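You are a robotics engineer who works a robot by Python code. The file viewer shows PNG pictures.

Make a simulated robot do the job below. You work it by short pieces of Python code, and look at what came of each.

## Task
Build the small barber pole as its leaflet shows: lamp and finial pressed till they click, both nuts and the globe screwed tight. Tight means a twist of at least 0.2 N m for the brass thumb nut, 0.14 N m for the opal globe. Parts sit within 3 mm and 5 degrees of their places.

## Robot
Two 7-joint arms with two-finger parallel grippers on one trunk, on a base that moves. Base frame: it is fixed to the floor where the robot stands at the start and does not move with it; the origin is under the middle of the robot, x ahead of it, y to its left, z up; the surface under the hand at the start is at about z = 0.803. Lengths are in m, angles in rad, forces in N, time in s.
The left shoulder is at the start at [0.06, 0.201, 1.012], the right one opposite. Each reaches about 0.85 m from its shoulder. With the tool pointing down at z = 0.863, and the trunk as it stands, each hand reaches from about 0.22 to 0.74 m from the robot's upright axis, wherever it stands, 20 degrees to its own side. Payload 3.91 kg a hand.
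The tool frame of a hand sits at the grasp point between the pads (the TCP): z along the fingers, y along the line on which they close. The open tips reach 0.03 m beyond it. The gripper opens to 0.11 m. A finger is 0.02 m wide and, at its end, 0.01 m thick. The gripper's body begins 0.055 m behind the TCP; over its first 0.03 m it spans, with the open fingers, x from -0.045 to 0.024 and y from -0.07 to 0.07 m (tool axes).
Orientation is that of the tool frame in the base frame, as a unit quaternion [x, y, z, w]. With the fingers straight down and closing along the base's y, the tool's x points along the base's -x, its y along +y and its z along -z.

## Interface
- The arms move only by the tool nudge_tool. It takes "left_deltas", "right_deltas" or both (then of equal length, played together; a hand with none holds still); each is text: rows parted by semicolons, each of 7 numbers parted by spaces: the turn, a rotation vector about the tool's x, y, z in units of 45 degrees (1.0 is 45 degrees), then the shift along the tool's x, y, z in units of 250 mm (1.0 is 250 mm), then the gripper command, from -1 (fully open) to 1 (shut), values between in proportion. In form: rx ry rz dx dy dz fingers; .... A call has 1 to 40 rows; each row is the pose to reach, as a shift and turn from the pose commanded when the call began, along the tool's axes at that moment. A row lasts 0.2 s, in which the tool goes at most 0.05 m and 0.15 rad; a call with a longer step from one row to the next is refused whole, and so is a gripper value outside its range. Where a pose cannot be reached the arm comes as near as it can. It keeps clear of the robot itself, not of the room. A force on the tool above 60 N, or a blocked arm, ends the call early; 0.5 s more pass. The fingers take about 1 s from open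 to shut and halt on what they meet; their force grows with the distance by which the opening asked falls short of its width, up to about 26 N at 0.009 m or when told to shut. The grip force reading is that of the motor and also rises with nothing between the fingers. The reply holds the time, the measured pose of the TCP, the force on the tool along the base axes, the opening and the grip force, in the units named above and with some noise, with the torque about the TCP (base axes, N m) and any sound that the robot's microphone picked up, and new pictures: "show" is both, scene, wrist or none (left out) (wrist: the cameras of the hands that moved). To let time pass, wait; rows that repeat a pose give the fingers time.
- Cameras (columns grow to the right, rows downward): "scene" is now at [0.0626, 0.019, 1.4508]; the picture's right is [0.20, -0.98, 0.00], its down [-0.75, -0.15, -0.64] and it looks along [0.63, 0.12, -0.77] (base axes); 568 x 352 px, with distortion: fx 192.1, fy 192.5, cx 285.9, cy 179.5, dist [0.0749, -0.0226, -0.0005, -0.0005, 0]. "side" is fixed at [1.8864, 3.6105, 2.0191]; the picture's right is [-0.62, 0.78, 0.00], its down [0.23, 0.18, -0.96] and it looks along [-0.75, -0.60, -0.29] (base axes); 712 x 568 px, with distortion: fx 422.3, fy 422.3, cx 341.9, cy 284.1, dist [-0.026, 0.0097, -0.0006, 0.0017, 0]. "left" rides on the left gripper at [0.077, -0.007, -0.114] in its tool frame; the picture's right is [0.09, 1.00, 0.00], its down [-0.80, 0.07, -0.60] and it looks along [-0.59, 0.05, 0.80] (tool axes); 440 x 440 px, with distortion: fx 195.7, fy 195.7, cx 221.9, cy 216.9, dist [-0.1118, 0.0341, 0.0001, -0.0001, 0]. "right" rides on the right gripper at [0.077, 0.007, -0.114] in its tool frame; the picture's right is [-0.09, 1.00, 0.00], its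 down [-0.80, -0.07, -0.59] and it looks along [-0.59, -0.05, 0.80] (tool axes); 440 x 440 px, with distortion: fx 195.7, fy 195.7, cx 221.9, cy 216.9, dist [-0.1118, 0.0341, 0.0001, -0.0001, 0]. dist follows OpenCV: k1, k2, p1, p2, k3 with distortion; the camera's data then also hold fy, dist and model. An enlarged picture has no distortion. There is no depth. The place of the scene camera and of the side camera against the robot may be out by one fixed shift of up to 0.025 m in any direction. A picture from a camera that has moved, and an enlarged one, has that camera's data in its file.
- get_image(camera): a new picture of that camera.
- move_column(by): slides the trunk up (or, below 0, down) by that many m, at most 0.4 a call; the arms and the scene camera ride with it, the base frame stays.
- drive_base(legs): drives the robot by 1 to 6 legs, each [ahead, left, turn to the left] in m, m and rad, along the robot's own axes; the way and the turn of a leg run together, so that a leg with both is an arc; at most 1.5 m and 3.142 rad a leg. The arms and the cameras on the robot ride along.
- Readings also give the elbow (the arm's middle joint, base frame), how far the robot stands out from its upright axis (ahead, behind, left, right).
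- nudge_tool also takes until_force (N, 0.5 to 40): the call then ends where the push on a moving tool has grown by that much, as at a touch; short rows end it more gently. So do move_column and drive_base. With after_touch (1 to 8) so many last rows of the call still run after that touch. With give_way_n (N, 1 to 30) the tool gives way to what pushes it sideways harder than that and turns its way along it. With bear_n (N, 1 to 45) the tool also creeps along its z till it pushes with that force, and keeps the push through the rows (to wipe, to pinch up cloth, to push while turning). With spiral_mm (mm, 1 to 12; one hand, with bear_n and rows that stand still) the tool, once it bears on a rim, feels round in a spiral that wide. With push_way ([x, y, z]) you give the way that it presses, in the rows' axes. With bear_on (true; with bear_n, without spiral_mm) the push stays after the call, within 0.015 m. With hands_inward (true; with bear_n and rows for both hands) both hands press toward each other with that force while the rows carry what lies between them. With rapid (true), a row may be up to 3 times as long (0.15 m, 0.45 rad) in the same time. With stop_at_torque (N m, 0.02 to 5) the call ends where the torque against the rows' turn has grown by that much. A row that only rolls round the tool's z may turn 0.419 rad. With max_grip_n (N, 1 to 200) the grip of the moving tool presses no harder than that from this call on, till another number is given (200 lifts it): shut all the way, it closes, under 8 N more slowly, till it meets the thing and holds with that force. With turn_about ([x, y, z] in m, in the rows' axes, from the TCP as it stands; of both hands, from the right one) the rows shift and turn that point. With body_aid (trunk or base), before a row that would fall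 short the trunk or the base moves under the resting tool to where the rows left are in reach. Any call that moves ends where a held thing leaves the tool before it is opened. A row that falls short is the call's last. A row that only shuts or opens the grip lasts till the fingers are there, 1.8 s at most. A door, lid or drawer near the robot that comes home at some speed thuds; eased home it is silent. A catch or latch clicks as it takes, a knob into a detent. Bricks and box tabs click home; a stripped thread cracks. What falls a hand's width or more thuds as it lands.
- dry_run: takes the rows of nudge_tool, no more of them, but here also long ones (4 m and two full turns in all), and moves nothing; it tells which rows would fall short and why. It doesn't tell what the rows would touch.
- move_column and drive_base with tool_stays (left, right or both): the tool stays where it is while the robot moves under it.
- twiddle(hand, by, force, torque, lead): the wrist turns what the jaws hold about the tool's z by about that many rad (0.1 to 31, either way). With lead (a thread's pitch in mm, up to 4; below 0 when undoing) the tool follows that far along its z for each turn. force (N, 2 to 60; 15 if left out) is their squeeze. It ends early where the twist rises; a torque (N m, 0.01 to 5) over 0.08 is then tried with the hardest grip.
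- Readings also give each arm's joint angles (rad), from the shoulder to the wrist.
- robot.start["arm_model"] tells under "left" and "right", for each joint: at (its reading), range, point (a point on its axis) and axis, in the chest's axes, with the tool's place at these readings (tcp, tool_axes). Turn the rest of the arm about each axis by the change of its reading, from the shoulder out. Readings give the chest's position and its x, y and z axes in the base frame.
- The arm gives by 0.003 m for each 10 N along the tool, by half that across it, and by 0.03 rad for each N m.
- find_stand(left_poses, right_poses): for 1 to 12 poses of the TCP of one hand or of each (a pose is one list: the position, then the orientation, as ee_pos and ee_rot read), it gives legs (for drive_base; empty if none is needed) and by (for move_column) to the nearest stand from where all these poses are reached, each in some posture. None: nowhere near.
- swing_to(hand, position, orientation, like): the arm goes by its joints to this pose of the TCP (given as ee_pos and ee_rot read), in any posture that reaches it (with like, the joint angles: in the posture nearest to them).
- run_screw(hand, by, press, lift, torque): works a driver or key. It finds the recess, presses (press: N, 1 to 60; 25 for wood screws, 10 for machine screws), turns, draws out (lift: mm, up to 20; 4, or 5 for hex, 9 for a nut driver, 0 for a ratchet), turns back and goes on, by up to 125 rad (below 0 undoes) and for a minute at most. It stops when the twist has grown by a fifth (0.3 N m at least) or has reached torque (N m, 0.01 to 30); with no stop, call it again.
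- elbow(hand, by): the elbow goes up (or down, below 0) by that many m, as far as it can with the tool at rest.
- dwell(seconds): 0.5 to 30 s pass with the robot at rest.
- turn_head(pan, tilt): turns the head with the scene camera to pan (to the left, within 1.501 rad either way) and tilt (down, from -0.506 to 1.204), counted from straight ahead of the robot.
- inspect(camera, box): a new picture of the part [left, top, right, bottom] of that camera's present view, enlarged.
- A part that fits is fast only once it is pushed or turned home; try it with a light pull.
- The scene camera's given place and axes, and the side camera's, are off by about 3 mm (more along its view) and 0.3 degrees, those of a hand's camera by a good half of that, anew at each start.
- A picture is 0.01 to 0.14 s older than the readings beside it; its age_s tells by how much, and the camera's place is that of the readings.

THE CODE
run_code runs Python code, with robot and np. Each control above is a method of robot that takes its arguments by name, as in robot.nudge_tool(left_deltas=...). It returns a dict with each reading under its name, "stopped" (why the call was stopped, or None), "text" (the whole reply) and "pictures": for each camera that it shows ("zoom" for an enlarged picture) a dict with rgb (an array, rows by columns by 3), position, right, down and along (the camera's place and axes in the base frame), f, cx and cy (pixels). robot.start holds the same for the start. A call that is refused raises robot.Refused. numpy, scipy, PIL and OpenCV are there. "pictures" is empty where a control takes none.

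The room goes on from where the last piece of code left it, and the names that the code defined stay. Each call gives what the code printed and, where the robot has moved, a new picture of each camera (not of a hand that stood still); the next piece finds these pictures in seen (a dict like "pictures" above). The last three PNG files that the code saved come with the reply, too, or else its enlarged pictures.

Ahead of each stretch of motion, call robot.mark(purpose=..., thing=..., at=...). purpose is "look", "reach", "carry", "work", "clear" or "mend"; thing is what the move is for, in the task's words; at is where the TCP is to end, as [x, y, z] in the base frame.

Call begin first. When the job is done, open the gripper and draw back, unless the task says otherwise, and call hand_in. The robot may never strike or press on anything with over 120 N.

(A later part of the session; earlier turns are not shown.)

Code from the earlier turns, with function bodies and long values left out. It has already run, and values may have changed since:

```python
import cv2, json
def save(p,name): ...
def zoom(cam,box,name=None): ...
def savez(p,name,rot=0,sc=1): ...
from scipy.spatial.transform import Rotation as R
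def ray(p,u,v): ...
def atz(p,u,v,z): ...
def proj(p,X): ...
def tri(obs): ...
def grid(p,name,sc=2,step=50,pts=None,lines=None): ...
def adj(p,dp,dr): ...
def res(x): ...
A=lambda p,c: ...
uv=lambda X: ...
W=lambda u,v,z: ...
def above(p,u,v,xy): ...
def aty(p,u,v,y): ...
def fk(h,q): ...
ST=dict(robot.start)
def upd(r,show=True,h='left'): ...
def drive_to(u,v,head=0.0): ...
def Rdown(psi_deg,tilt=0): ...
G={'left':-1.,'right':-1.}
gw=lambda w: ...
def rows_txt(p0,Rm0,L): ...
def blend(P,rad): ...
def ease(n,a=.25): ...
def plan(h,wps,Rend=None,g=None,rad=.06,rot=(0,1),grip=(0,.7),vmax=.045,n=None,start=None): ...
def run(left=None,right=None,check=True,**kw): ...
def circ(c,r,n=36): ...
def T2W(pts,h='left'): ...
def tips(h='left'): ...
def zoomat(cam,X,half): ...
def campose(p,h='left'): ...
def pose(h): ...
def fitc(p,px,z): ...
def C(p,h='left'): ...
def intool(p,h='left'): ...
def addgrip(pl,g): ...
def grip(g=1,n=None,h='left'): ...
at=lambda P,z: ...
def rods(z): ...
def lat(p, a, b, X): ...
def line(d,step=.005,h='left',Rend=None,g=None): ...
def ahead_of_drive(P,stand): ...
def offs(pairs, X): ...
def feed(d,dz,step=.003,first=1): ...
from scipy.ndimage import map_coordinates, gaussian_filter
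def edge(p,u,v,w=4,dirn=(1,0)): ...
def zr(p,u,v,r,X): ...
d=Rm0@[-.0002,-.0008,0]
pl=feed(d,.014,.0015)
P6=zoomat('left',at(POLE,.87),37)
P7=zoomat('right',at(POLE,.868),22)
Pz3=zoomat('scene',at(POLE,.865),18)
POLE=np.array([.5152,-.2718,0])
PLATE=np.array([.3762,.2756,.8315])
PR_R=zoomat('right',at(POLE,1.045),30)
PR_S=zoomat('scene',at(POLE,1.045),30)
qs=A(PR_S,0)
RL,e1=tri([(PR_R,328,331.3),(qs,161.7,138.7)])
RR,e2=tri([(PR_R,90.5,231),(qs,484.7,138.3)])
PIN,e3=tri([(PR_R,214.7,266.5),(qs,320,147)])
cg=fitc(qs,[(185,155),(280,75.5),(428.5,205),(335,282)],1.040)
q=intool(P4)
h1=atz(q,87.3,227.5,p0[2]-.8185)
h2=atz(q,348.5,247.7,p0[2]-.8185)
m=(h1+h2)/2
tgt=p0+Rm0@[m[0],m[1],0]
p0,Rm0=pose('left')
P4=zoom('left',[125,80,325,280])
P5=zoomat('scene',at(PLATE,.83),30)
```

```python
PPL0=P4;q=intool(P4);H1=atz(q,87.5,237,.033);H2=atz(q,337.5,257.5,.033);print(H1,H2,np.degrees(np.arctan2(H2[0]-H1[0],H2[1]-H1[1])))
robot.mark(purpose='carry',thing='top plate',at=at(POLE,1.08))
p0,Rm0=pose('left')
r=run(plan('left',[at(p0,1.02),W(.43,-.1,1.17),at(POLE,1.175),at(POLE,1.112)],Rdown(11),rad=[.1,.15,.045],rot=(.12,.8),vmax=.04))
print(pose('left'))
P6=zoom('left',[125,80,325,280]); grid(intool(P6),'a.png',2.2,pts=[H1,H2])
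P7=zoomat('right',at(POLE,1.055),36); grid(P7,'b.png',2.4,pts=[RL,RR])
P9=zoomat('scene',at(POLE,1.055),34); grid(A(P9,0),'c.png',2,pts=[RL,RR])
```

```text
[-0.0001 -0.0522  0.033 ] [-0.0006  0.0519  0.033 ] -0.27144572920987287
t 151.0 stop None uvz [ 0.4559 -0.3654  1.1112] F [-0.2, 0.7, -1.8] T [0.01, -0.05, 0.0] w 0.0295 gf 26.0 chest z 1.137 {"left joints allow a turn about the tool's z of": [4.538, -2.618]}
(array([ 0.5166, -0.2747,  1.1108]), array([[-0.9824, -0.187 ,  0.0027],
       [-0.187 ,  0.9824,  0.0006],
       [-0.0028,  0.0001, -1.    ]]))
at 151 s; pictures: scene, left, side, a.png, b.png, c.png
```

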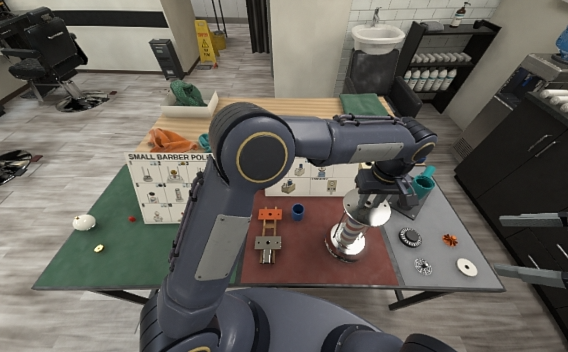

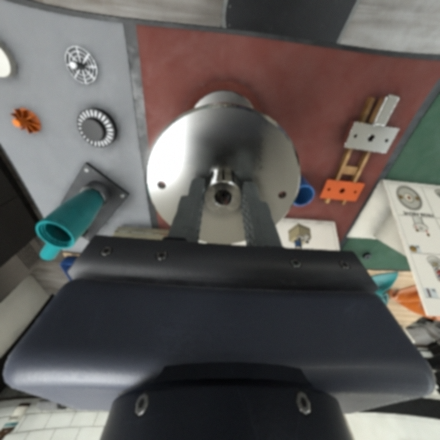

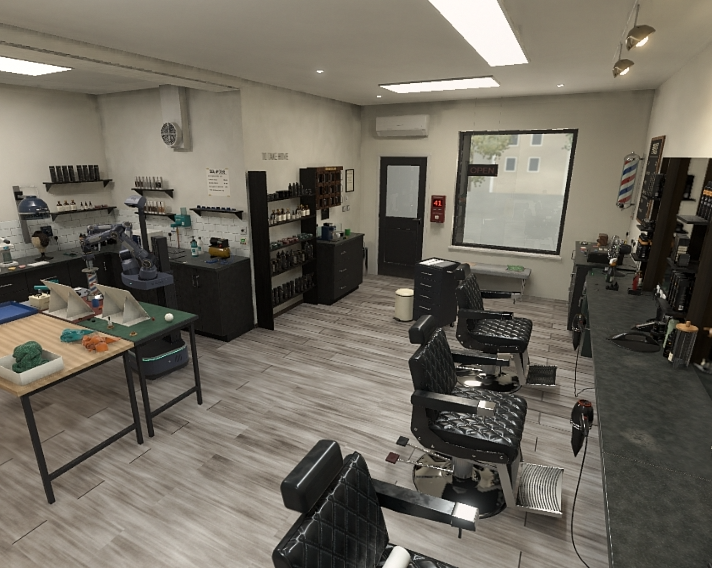

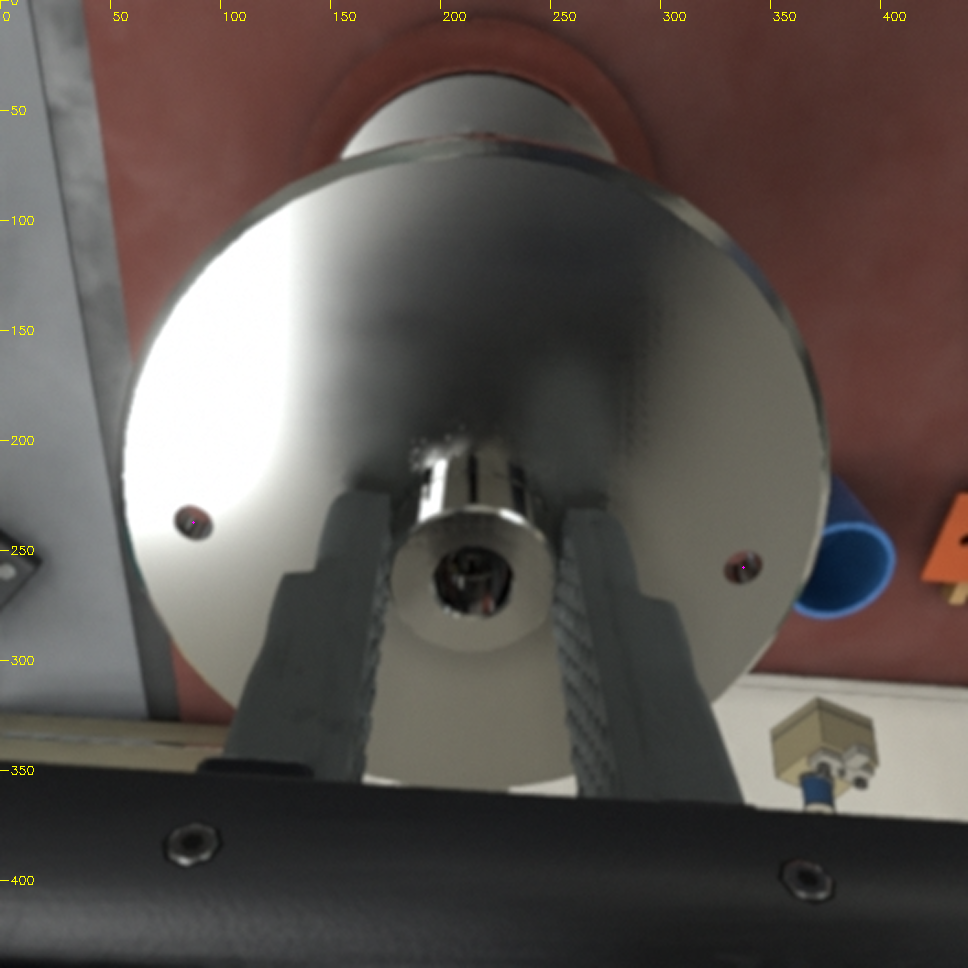

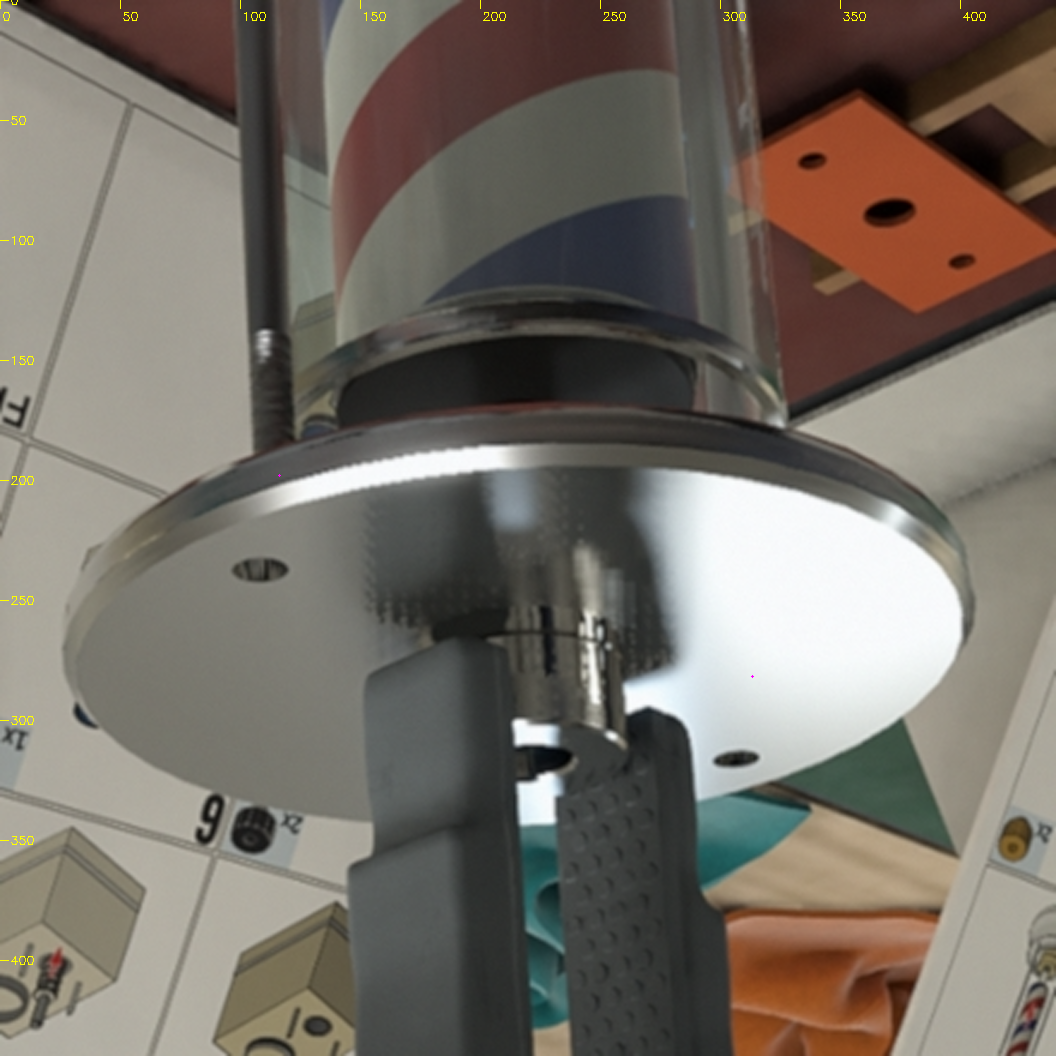

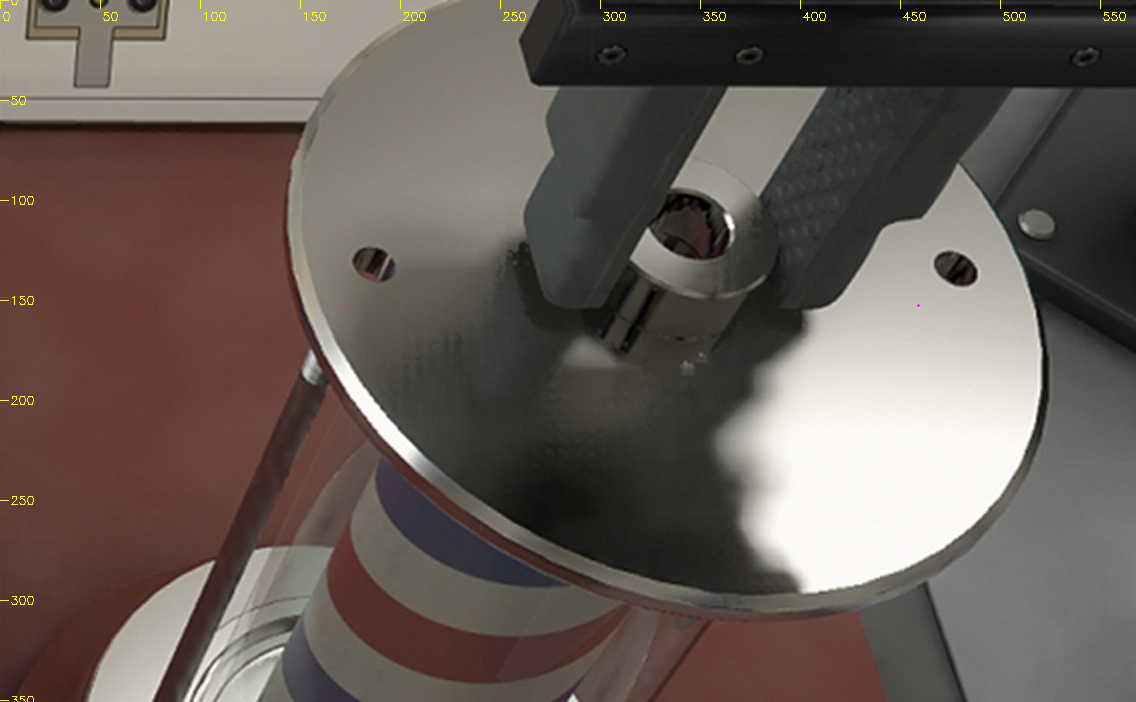

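```python
def warp_to(p,ref):
    s=p['f']/ref['f'];M=np.array([[s,0,p['cx']-s*ref['cx']],[0,s,p['cy']-s*ref['cy']]])
    return cv2.warpAffine(np.asarray(p['rgb']).astype(np.uint8),M,ref['rgb'].shape[1::-1],flags=cv2.INTER_CUBIC|cv2.WARP_INVERSE_MAP)
def shift(p,ref,box,m=8):
    a=cv2.GaussianBlur(warp_to(p,ref),(0,0),1).astype(np.float32);b=cv2.GaussianBlur(np.asarray(ref['rgb']).astype(np.uint8),(0,0),1).astype(np.float32)
    l,t,r_,bt=box;S_=cv2.matchTemplate(a[t-m:bt+m,l-m:r_+m],b[t:bt,l:r_],cv2.TM_CCOEFF_NORMED)
    j,i=np.unravel_index(S_.argmax(),S_.shape)
    yy,xx=np.mgrid[-1:2,-1:2];Am=np.c_[xx.ravel()**2,xx.ravel()*yy.ravel(),yy.ravel()**2,xx.ravel(),yy.ravel(),np.ones(9)]
    c=np.linalg.lstsq(Am,S_[j-1:j+2,i-1:i+2].ravel(),rcond=None)[0];o=np.linalg.solve([[2*c[0],c[1]],[c[1],2*c[2]]],[-c[3],-c[4]])
    return np.array([i-m+o[0],j-m+o[1]]),float(S_.max())
def asref(p,ref,sh):
    q=dict(ref);s=p['f']/ref['f'];q['f']=p['f'];q['cx']=p['cx']+sh[0]*s;q['cy']=p['cy']+sh[1]*s;q['rgb']=p['rgb'];return q
for b in[(60,12,200,120),(130,12,300,120),(345,50,425,130)]: print('R',shift(P7,PR_R,b))
for b in[(20,265,110,338),(60,200,150,338)]: print('S',shift(P9,PR_S,b))
shR=shift(P7,PR_R,(60,12,300,120))[0];shS=shift(P9,PR_S,(20,235,150,338))[0];print(shR,shS)
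qr=asref(P7,PR_R,shR);qs2=asref(P9,qs,shS)
HL,e1=tri([(qr,306.3,315.8),(qs2,186.7,132)]);HR,e2=tri([(qr,108.2,237),(qs2,477.6,134.2)]);print(uv(HL),e1,uv(HR),e2)
print('L',uv(RL-HL),'R',uv(RR-HR))
```

```text
R (array([3.0678, 1.4917]), 0.962779700756073)
R (array([2.7795, 1.9754]), 0.9677913188934326)
R (array([1.1456, 0.5647]), 0.992323100566864)
S (array([-4.0072,  1.0004]), 0.9980180859565735)
S (array([-3.9282,  0.676 ]), 0.9969958066940308)
[3.0377 1.5787] [-3.8342  0.7098]
[ 0.4584 -0.3121  1.0756] [0.001 0.001] [ 0.4578 -0.4163  1.0761] [0.0011 0.0011]
L [-0.0022  0.0025 -0.0126] R [-0.0009  0.0023 -0.0128]
at 151 s; pictures: none, as the robot has not moved
```

```python
def rel(d,yaw=0,n=2,first=None,Rw=None):
    p0,Rm0=pose('left');d=np.array(d,float);first=first or n;rv=np.array([0,0,yaw])+(0 if Rw is None else np.array(Rw))
    return p0,Rm0,[(p0+np.r_[d[:2]*min(1,(i+1)/first),d[2]*(i+1)/n],R.from_rotvec(rv*min(1,(i+1)/first)).as_matrix()@Rm0,G['left']) for i in range(n)]
def hole_px(p,X,r=.0035,w=4):
    c=proj(p,X)[0];E=proj(p,circ(X,r,24))-c
    im=np.asarray(p['rgb']).astype(float).mean(2);im=gaussian_filter(im,.7);best=None
    for du in np.arange(-w,w+.01,.25):
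        for dv in np.arange(-w,w+.01,.25):
            nrm=E/np.linalg.norm(E,axis=1)[:,None];a=c+[du,dv]+E+nrm*1.2;b=c+[du,dv]+E-nrm*1.2
            s=(map_coordinates(im,a.T[::-1],order=1)-map_coordinates(im,b.T[::-1],order=1));s=np.sum(np.sign(s)*np.sqrt(np.abs(s)))
            if best is None or s>best[0]: best=(s,c+[du,dv])
    return best[1]
def holes(gL,gR):
    global P7,P9,qr,qs2
    P7=zoomat('right',at(POLE,1.055),36);P9=zoomat('scene',at(POLE,1.055),34)
    shR=shift(P7,PR_R,(60,12,300,95))[0];shS=shift(P9,PR_S,(20,255,140,338))[0]
    qr=asref(P7,PR_R,shR);qs2=asref(P9,qs,shS);out=[]
    for g in(gL,gR):
        a=hole_px(qr,g,w=9);b=hole_px(qs2,g,w=9);X,e=tri([(qr,*a),(qs2,*b)]);out.append(X);print(a,b,e)
    grid(qr,'b.png',2.2,pts=[RL,RR]+out);grid(qs2,'c.png',2,pts=[RL,RR]+out)
    dL,dR=uv(RL-out[0]),uv(RR-out[1]);print(shR,shS,'L',dL,'R',dR)
    return out[0],out[1],(RL+RR-out[0]-out[1])/2,-(dL[0]-dR[0])/.104
print(hole_px(qr,HL,w=9),hole_px(qs2,HL,w=9),hole_px(qr,HR,w=9),hole_px(qs2,HR,w=9))
d=(RL+RR-HL-HR)/2;d[2]=-.0042
r=run(rel(d,.011,3))
HL,HR,d,yaw=holes(RL+[0,0,.0085],RR+[0,0,.0085]);print(d,yaw)
```

```text
[306.1646 315.7384] [186.6605 131.605 ] [108.0054 237.3036] [477.5472 133.8941]
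t 151.9 stop None uvz [ 0.4534 -0.3635  1.1063] F [-0.3, 0.5, -2.6] T [0.06, 0.01, -0.03] w 0.0295 gf 25.5 chest z 1.137 {"left joints allow a turn about the tool's z of": [4.538, -2.618]}
[314.333  304.7752] [179.6451 143.8781] [0.0008 0.0008]
[115.9661 224.563 ] [468.7483 144.2204] [0.001 0.001]
[2.7721 1.6598] [-3.6572  0.7131] L [ 0.0004  0.0003 -0.0084] R [ 0.0007  0.0002 -0.0085]
[ 0.0005  0.0003 -0.0084] 0.002917521299872315
at 152 s; pictures: scene, left, side, b.png, c.png
```

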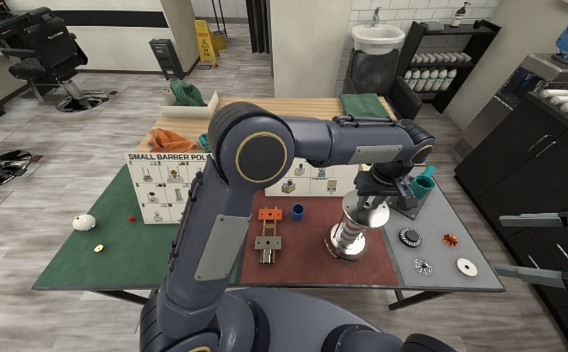

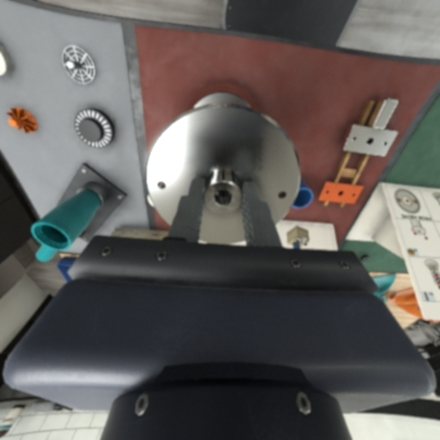

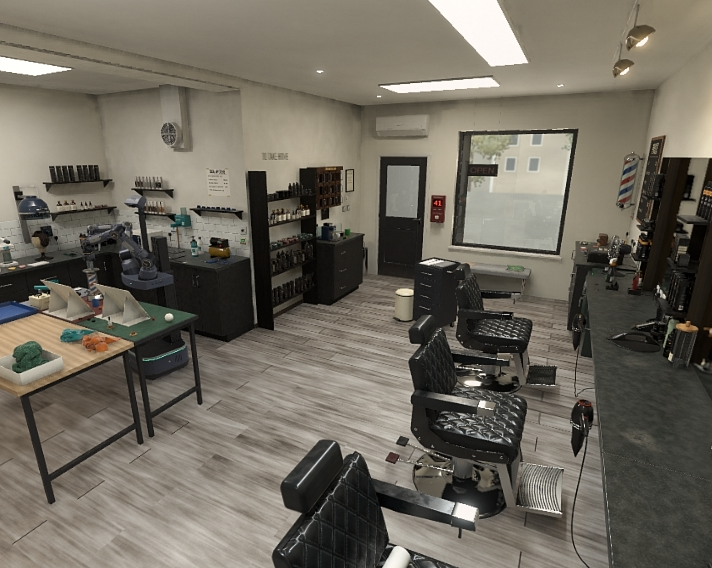

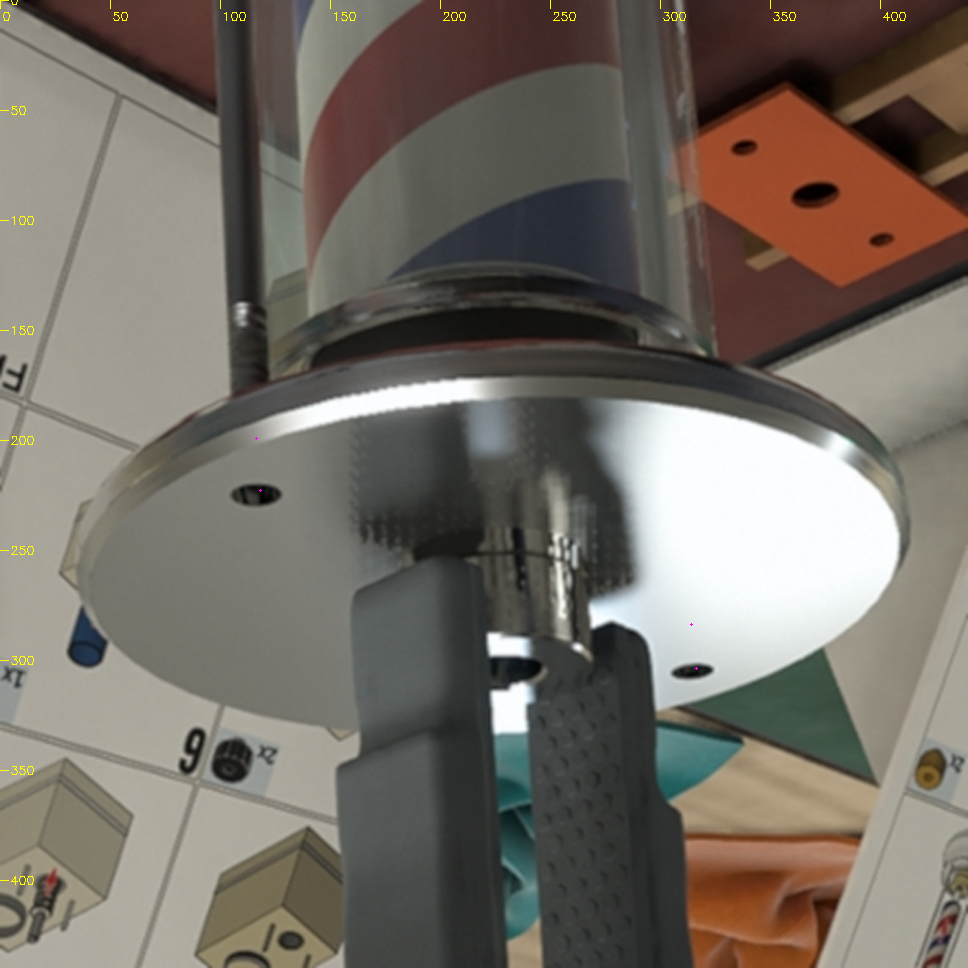

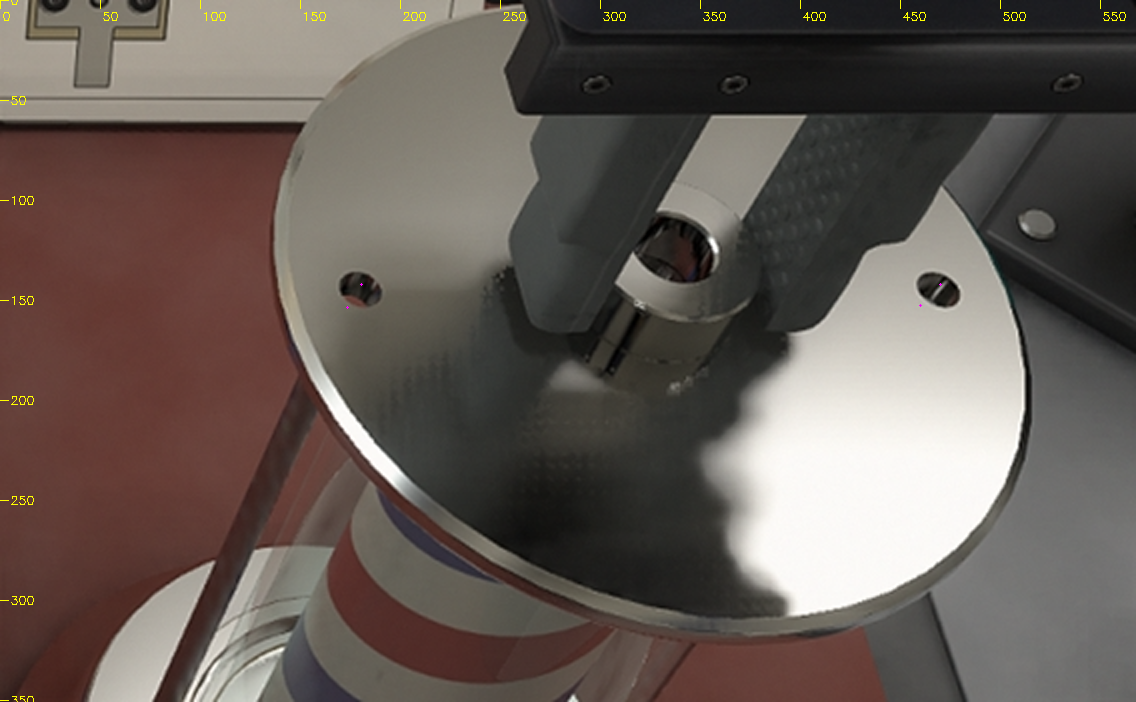

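```python
d[2]=-.033
r=run(rel(d*[.8,.8,1],.002,22,1),until_force=3.5)
p0,Rm0=pose('left');print(p0);dz=p0[2]-1.1065+.0085
HL,HR,d,yaw=holes(RL+[0,0,dz],RR+[0,0,dz]);print(d,yaw)
P8=zoomat('side',at(POLE,1.03),18); grid(A(P8,1),'a.png',1.5)
```

```text
t 155.1 stop stopped in row 13 (left hand): the force on the tool changed by as much as was asked; the commanded pose now lies on the row's line, as far along as the tool got uvz [ 0.4532 -0.3614  1.0917] F [0.5, 0.4, -1.1] T [0.06, -0.06, 0.01] w 0.0295 gf 26.0 chest z 1.137 {"left joints allow a turn about the tool's z of": [4.538, -2.618], 'stopped in row 13 (left hand)': "the force on the tool changed by as much as was asked; the commanded pose now lies on the row's line, as far along as the tool got"}
[ 0.5133 -0.2715  1.0922]
[309.2966 260.3571] [154.3897 173.1732] [0.0009 0.0009]
[122.6335 184.3692] [442.4802 170.5192] [0.0008 0.0008]
[2.5433 1.5235] [-3.8028  0.5209] L [-0.0004 -0.0002  0.0105] R [ 0.0016 -0.0026  0.0061]
[ 0.0008 -0.0013  0.0083] 0.019416841701639875
at 155 s; pictures: scene, left, side, b.png, c.png, a.png
```

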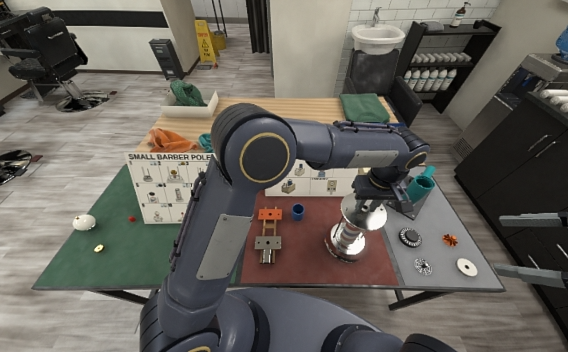

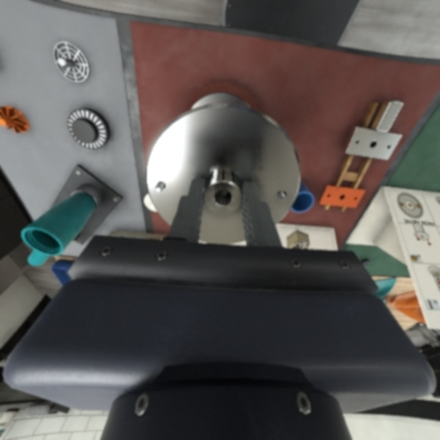

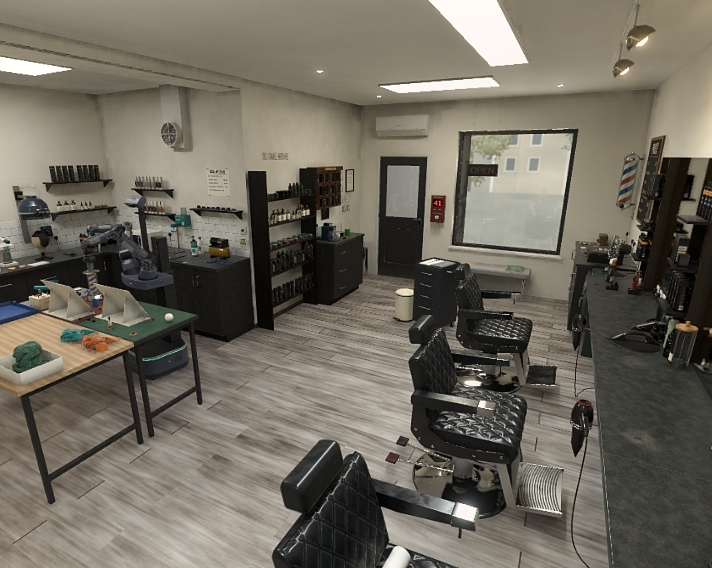

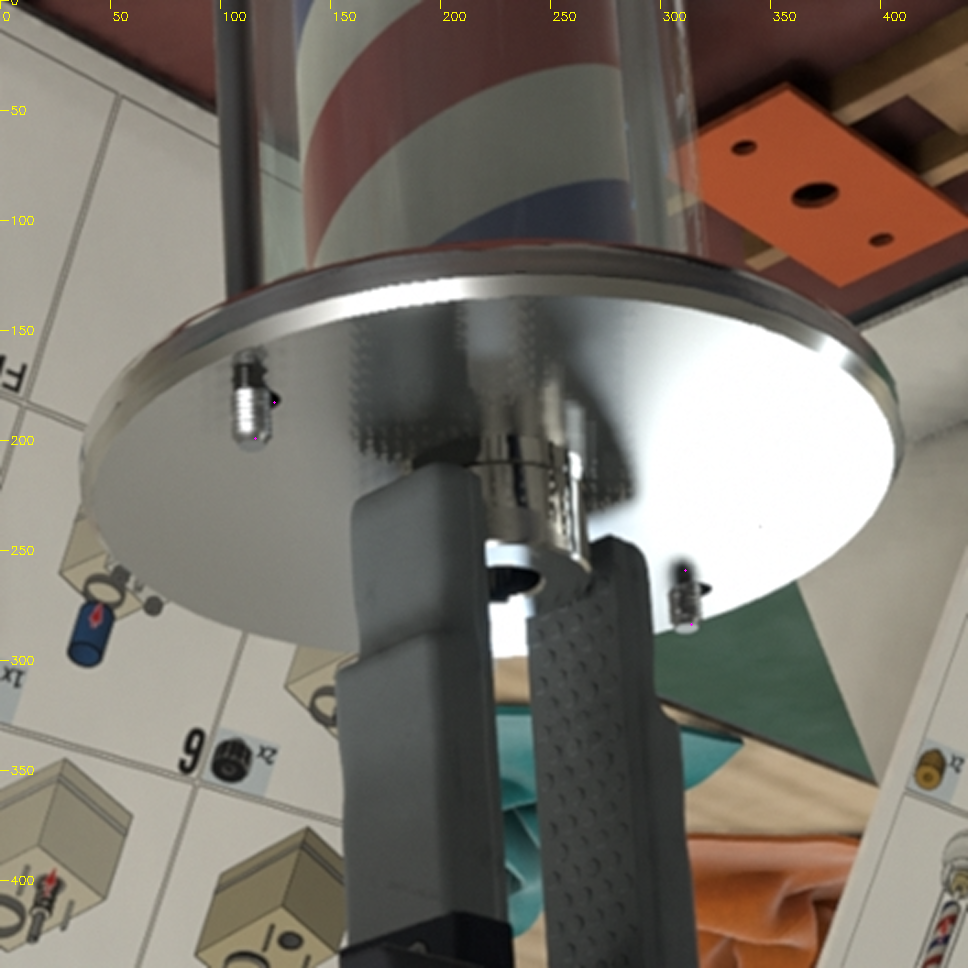

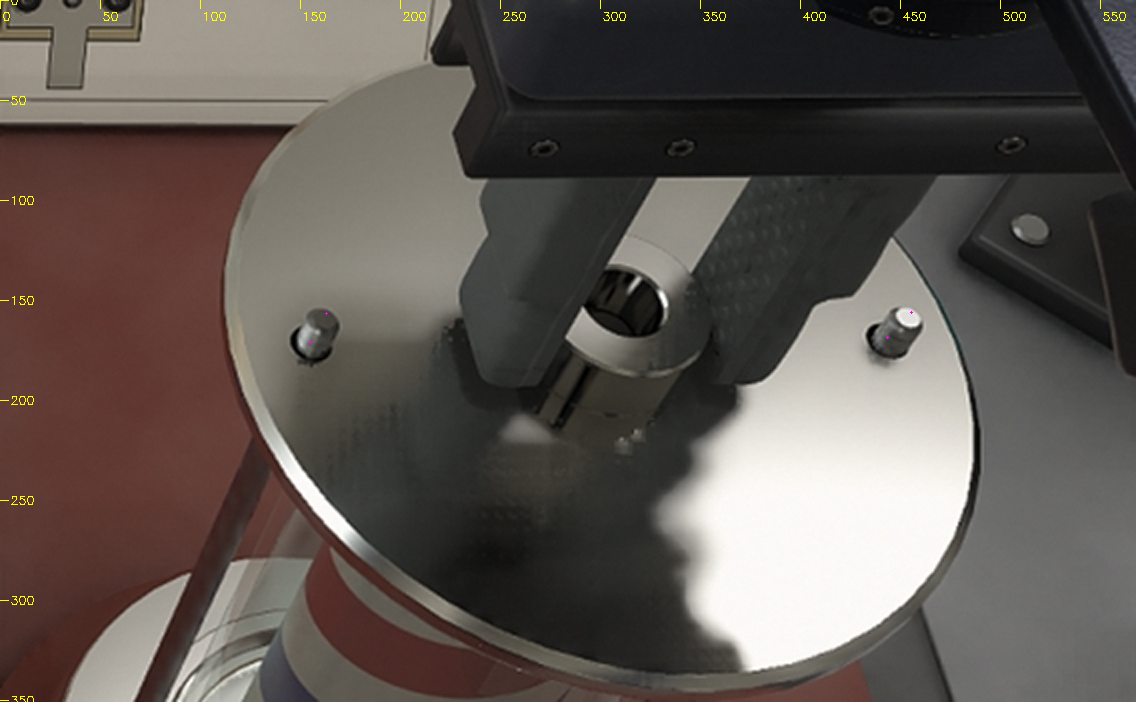

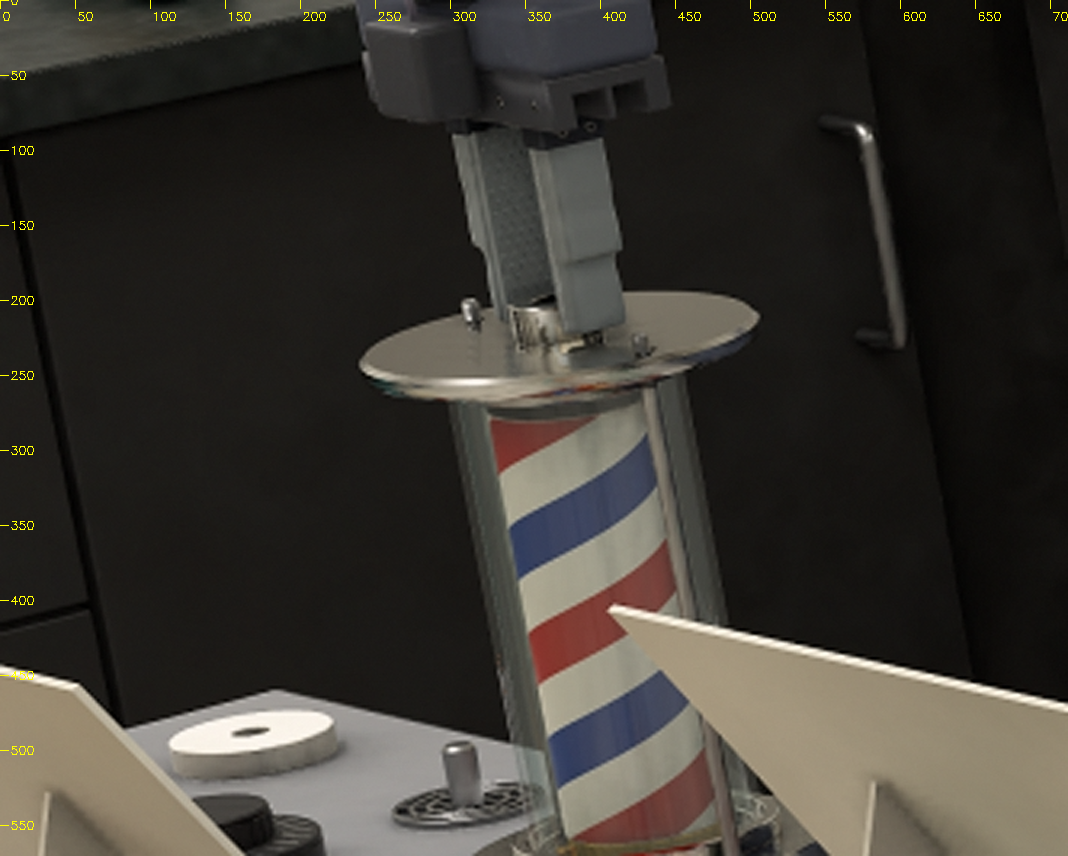

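```python
r=run(rel(W(.0007,-.0008,-.018),0,14,1),until_force=5)
p0,Rm0=pose('left');print(p0)
P7=zoomat('right',at(POLE,1.055),36);P9=zoomat('scene',at(POLE,1.055),34);grid(P7,'b.png',2.2);grid(P9,'c.png',2)
P6=zoom('left',[140,130,305,250]); grid(intool(P6),'a.png',2.4)
```

```text
t 156.3 stop stopped in row 4 (left hand): the force on the tool changed by as much as was asked; the commanded pose now lies on the row's line, as far along as the tool got uvz [ 0.4533 -0.3618  1.0916] F [0.3, 0.6, -0.6] T [0.01, -0.05, 0.02] w 0.0295 gf 26.0 chest z 1.1369 {"left joints allow a turn about the tool's z of": [4.538, -2.618], 'stopped in row 4 (left hand)': "the force on the tool changed by as much as was asked; the commanded pose now lies on the row's line, as far along as the tool got"}
[ 0.5136 -0.2718  1.0921]
at 156 s; pictures: scene, side, b.png, c.png, a.png
```

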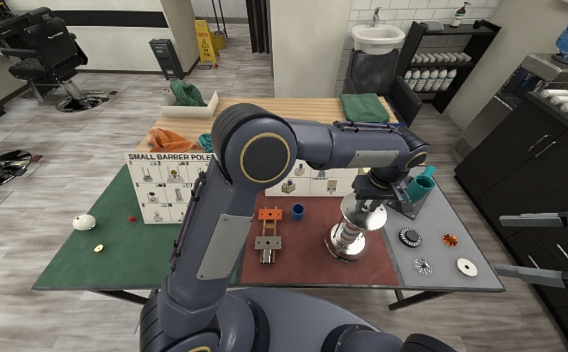

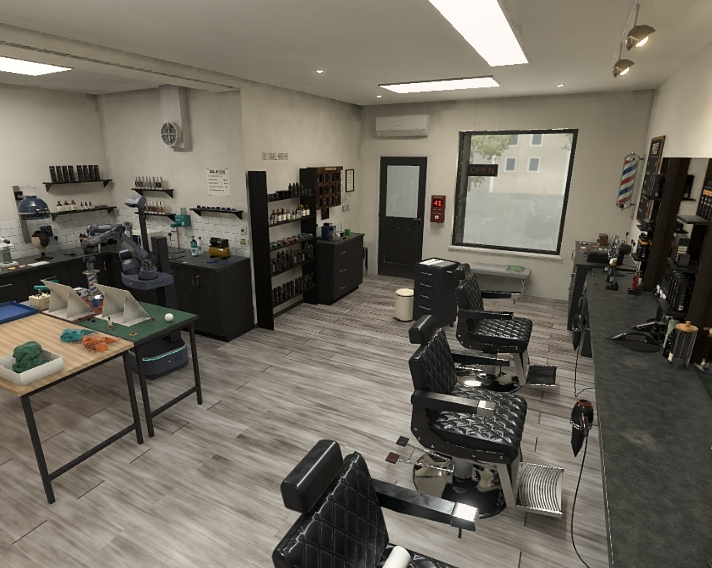

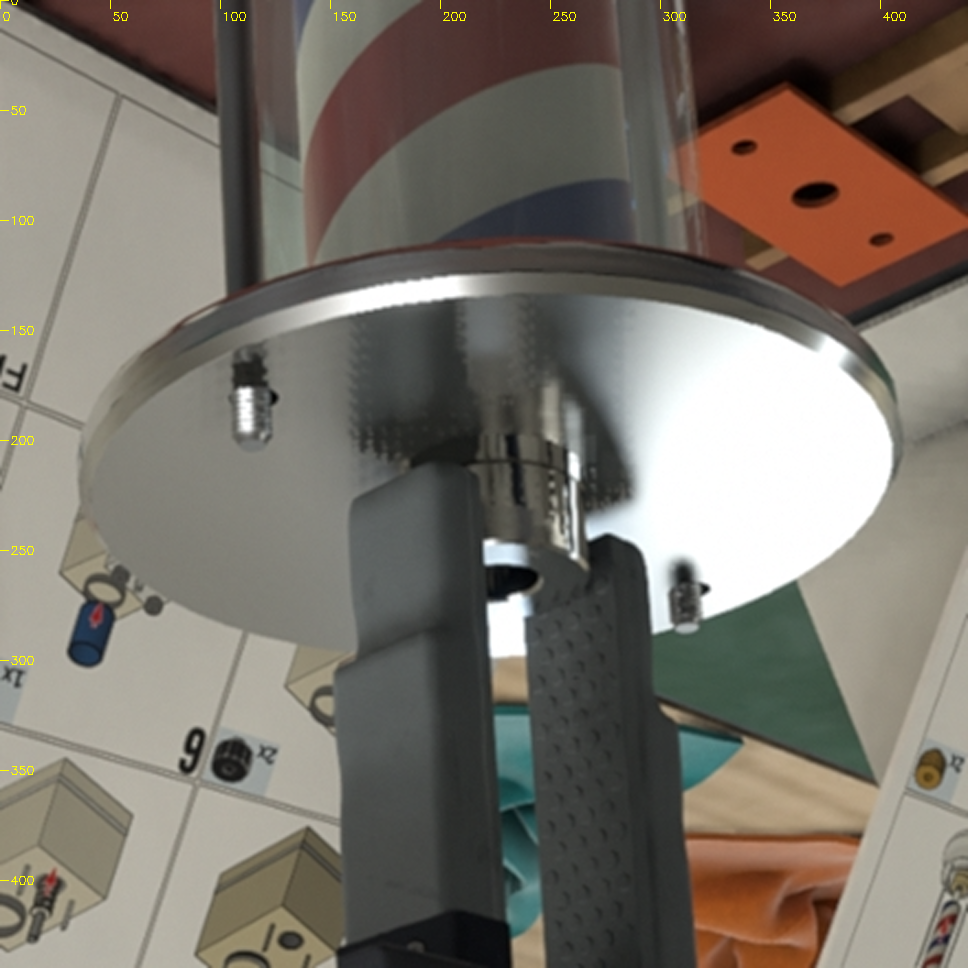

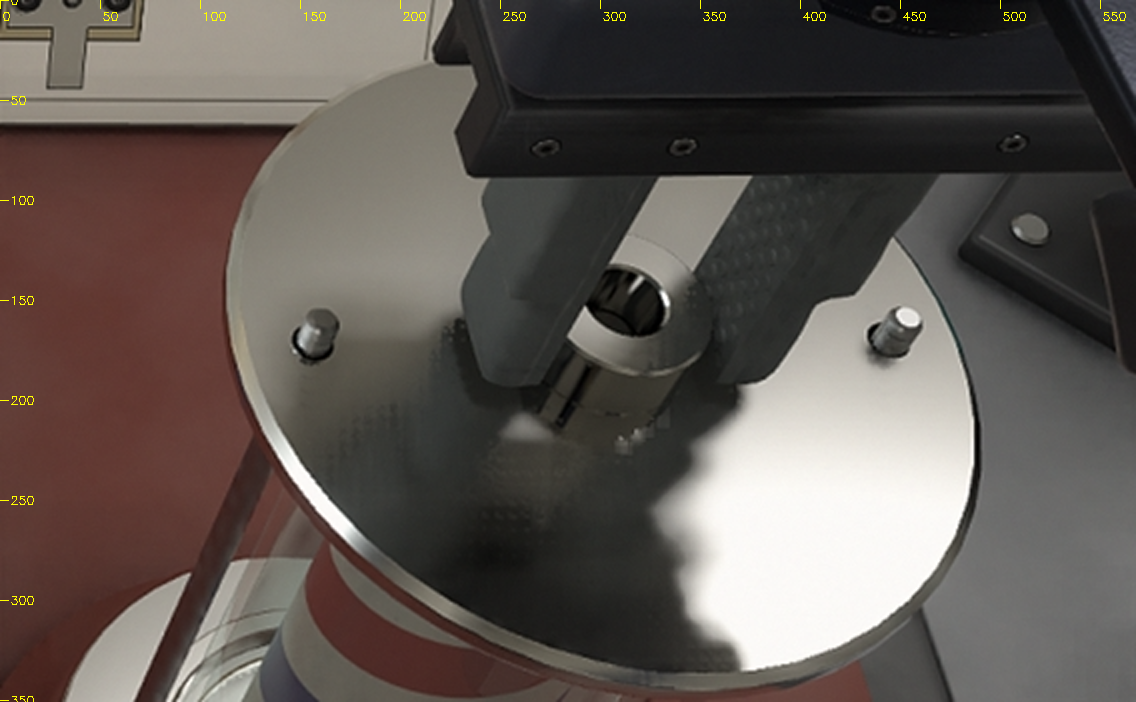

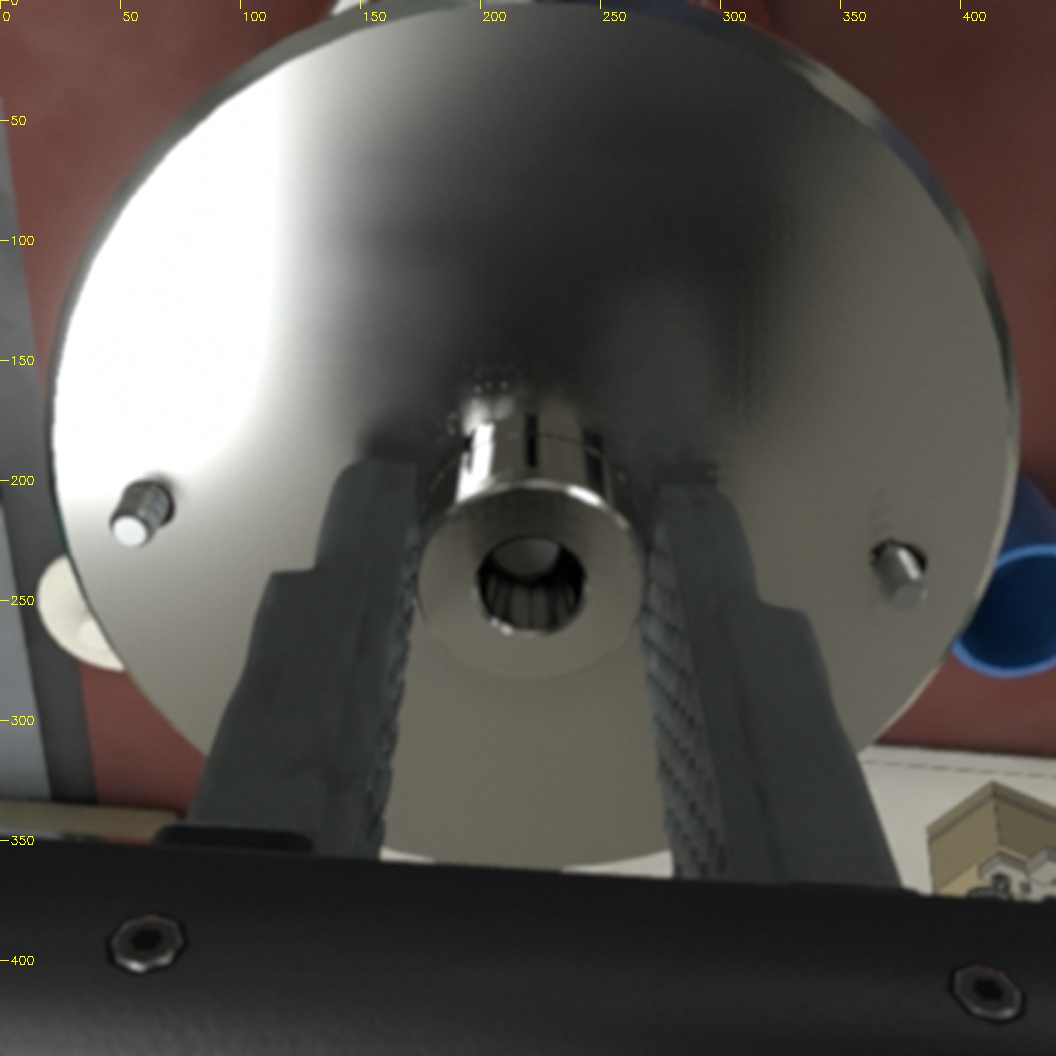

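```python
p0,Rm0=pose('left');d=W(.0008,-.0006,0)
L=[(p0+d*.5+[0,0,.0018],Rm0,1),(p0+d+[0,0,.0015],Rm0,1)]+[(p0+d+[0,0,-.0013*i],Rm0,1) for i in range(0,13)]
r=run((p0,Rm0,L),until_force=6)
p0,Rm0=pose('left');print(p0)
P7=zoomat('right',at(POLE,1.055),36);P9=zoomat('scene',at(POLE,1.055),34);grid(P7,'b.png',2.2);grid(P9,'c.png',2)
P6=zoom('left',[140,130,305,250]); grid(intool(P6),'a.png',2.4)
```

```text
t 159.1 stop stopped in row 11 (left hand): the force on the tool changed by as much as was asked; the commanded pose now lies on the row's line, as far along as the tool got uvz [ 0.4553 -0.3636  1.0851] F [-2.5, 1.0, -0.6] T [0.01, 0.01, -0.1] w 0.0295 gf 25.8 chest z 1.137 {"left joints allow a turn about the tool's z of": [4.538, -2.618], 'stopped in row 11 (left hand)': "the force on the tool changed by as much as was asked; the commanded pose now lies on the row's line, as far along as the tool got"}
[ 0.5143 -0.2737  1.0862]
at 159 s; pictures: scene, left, side, b.png, c.png, a.png
```

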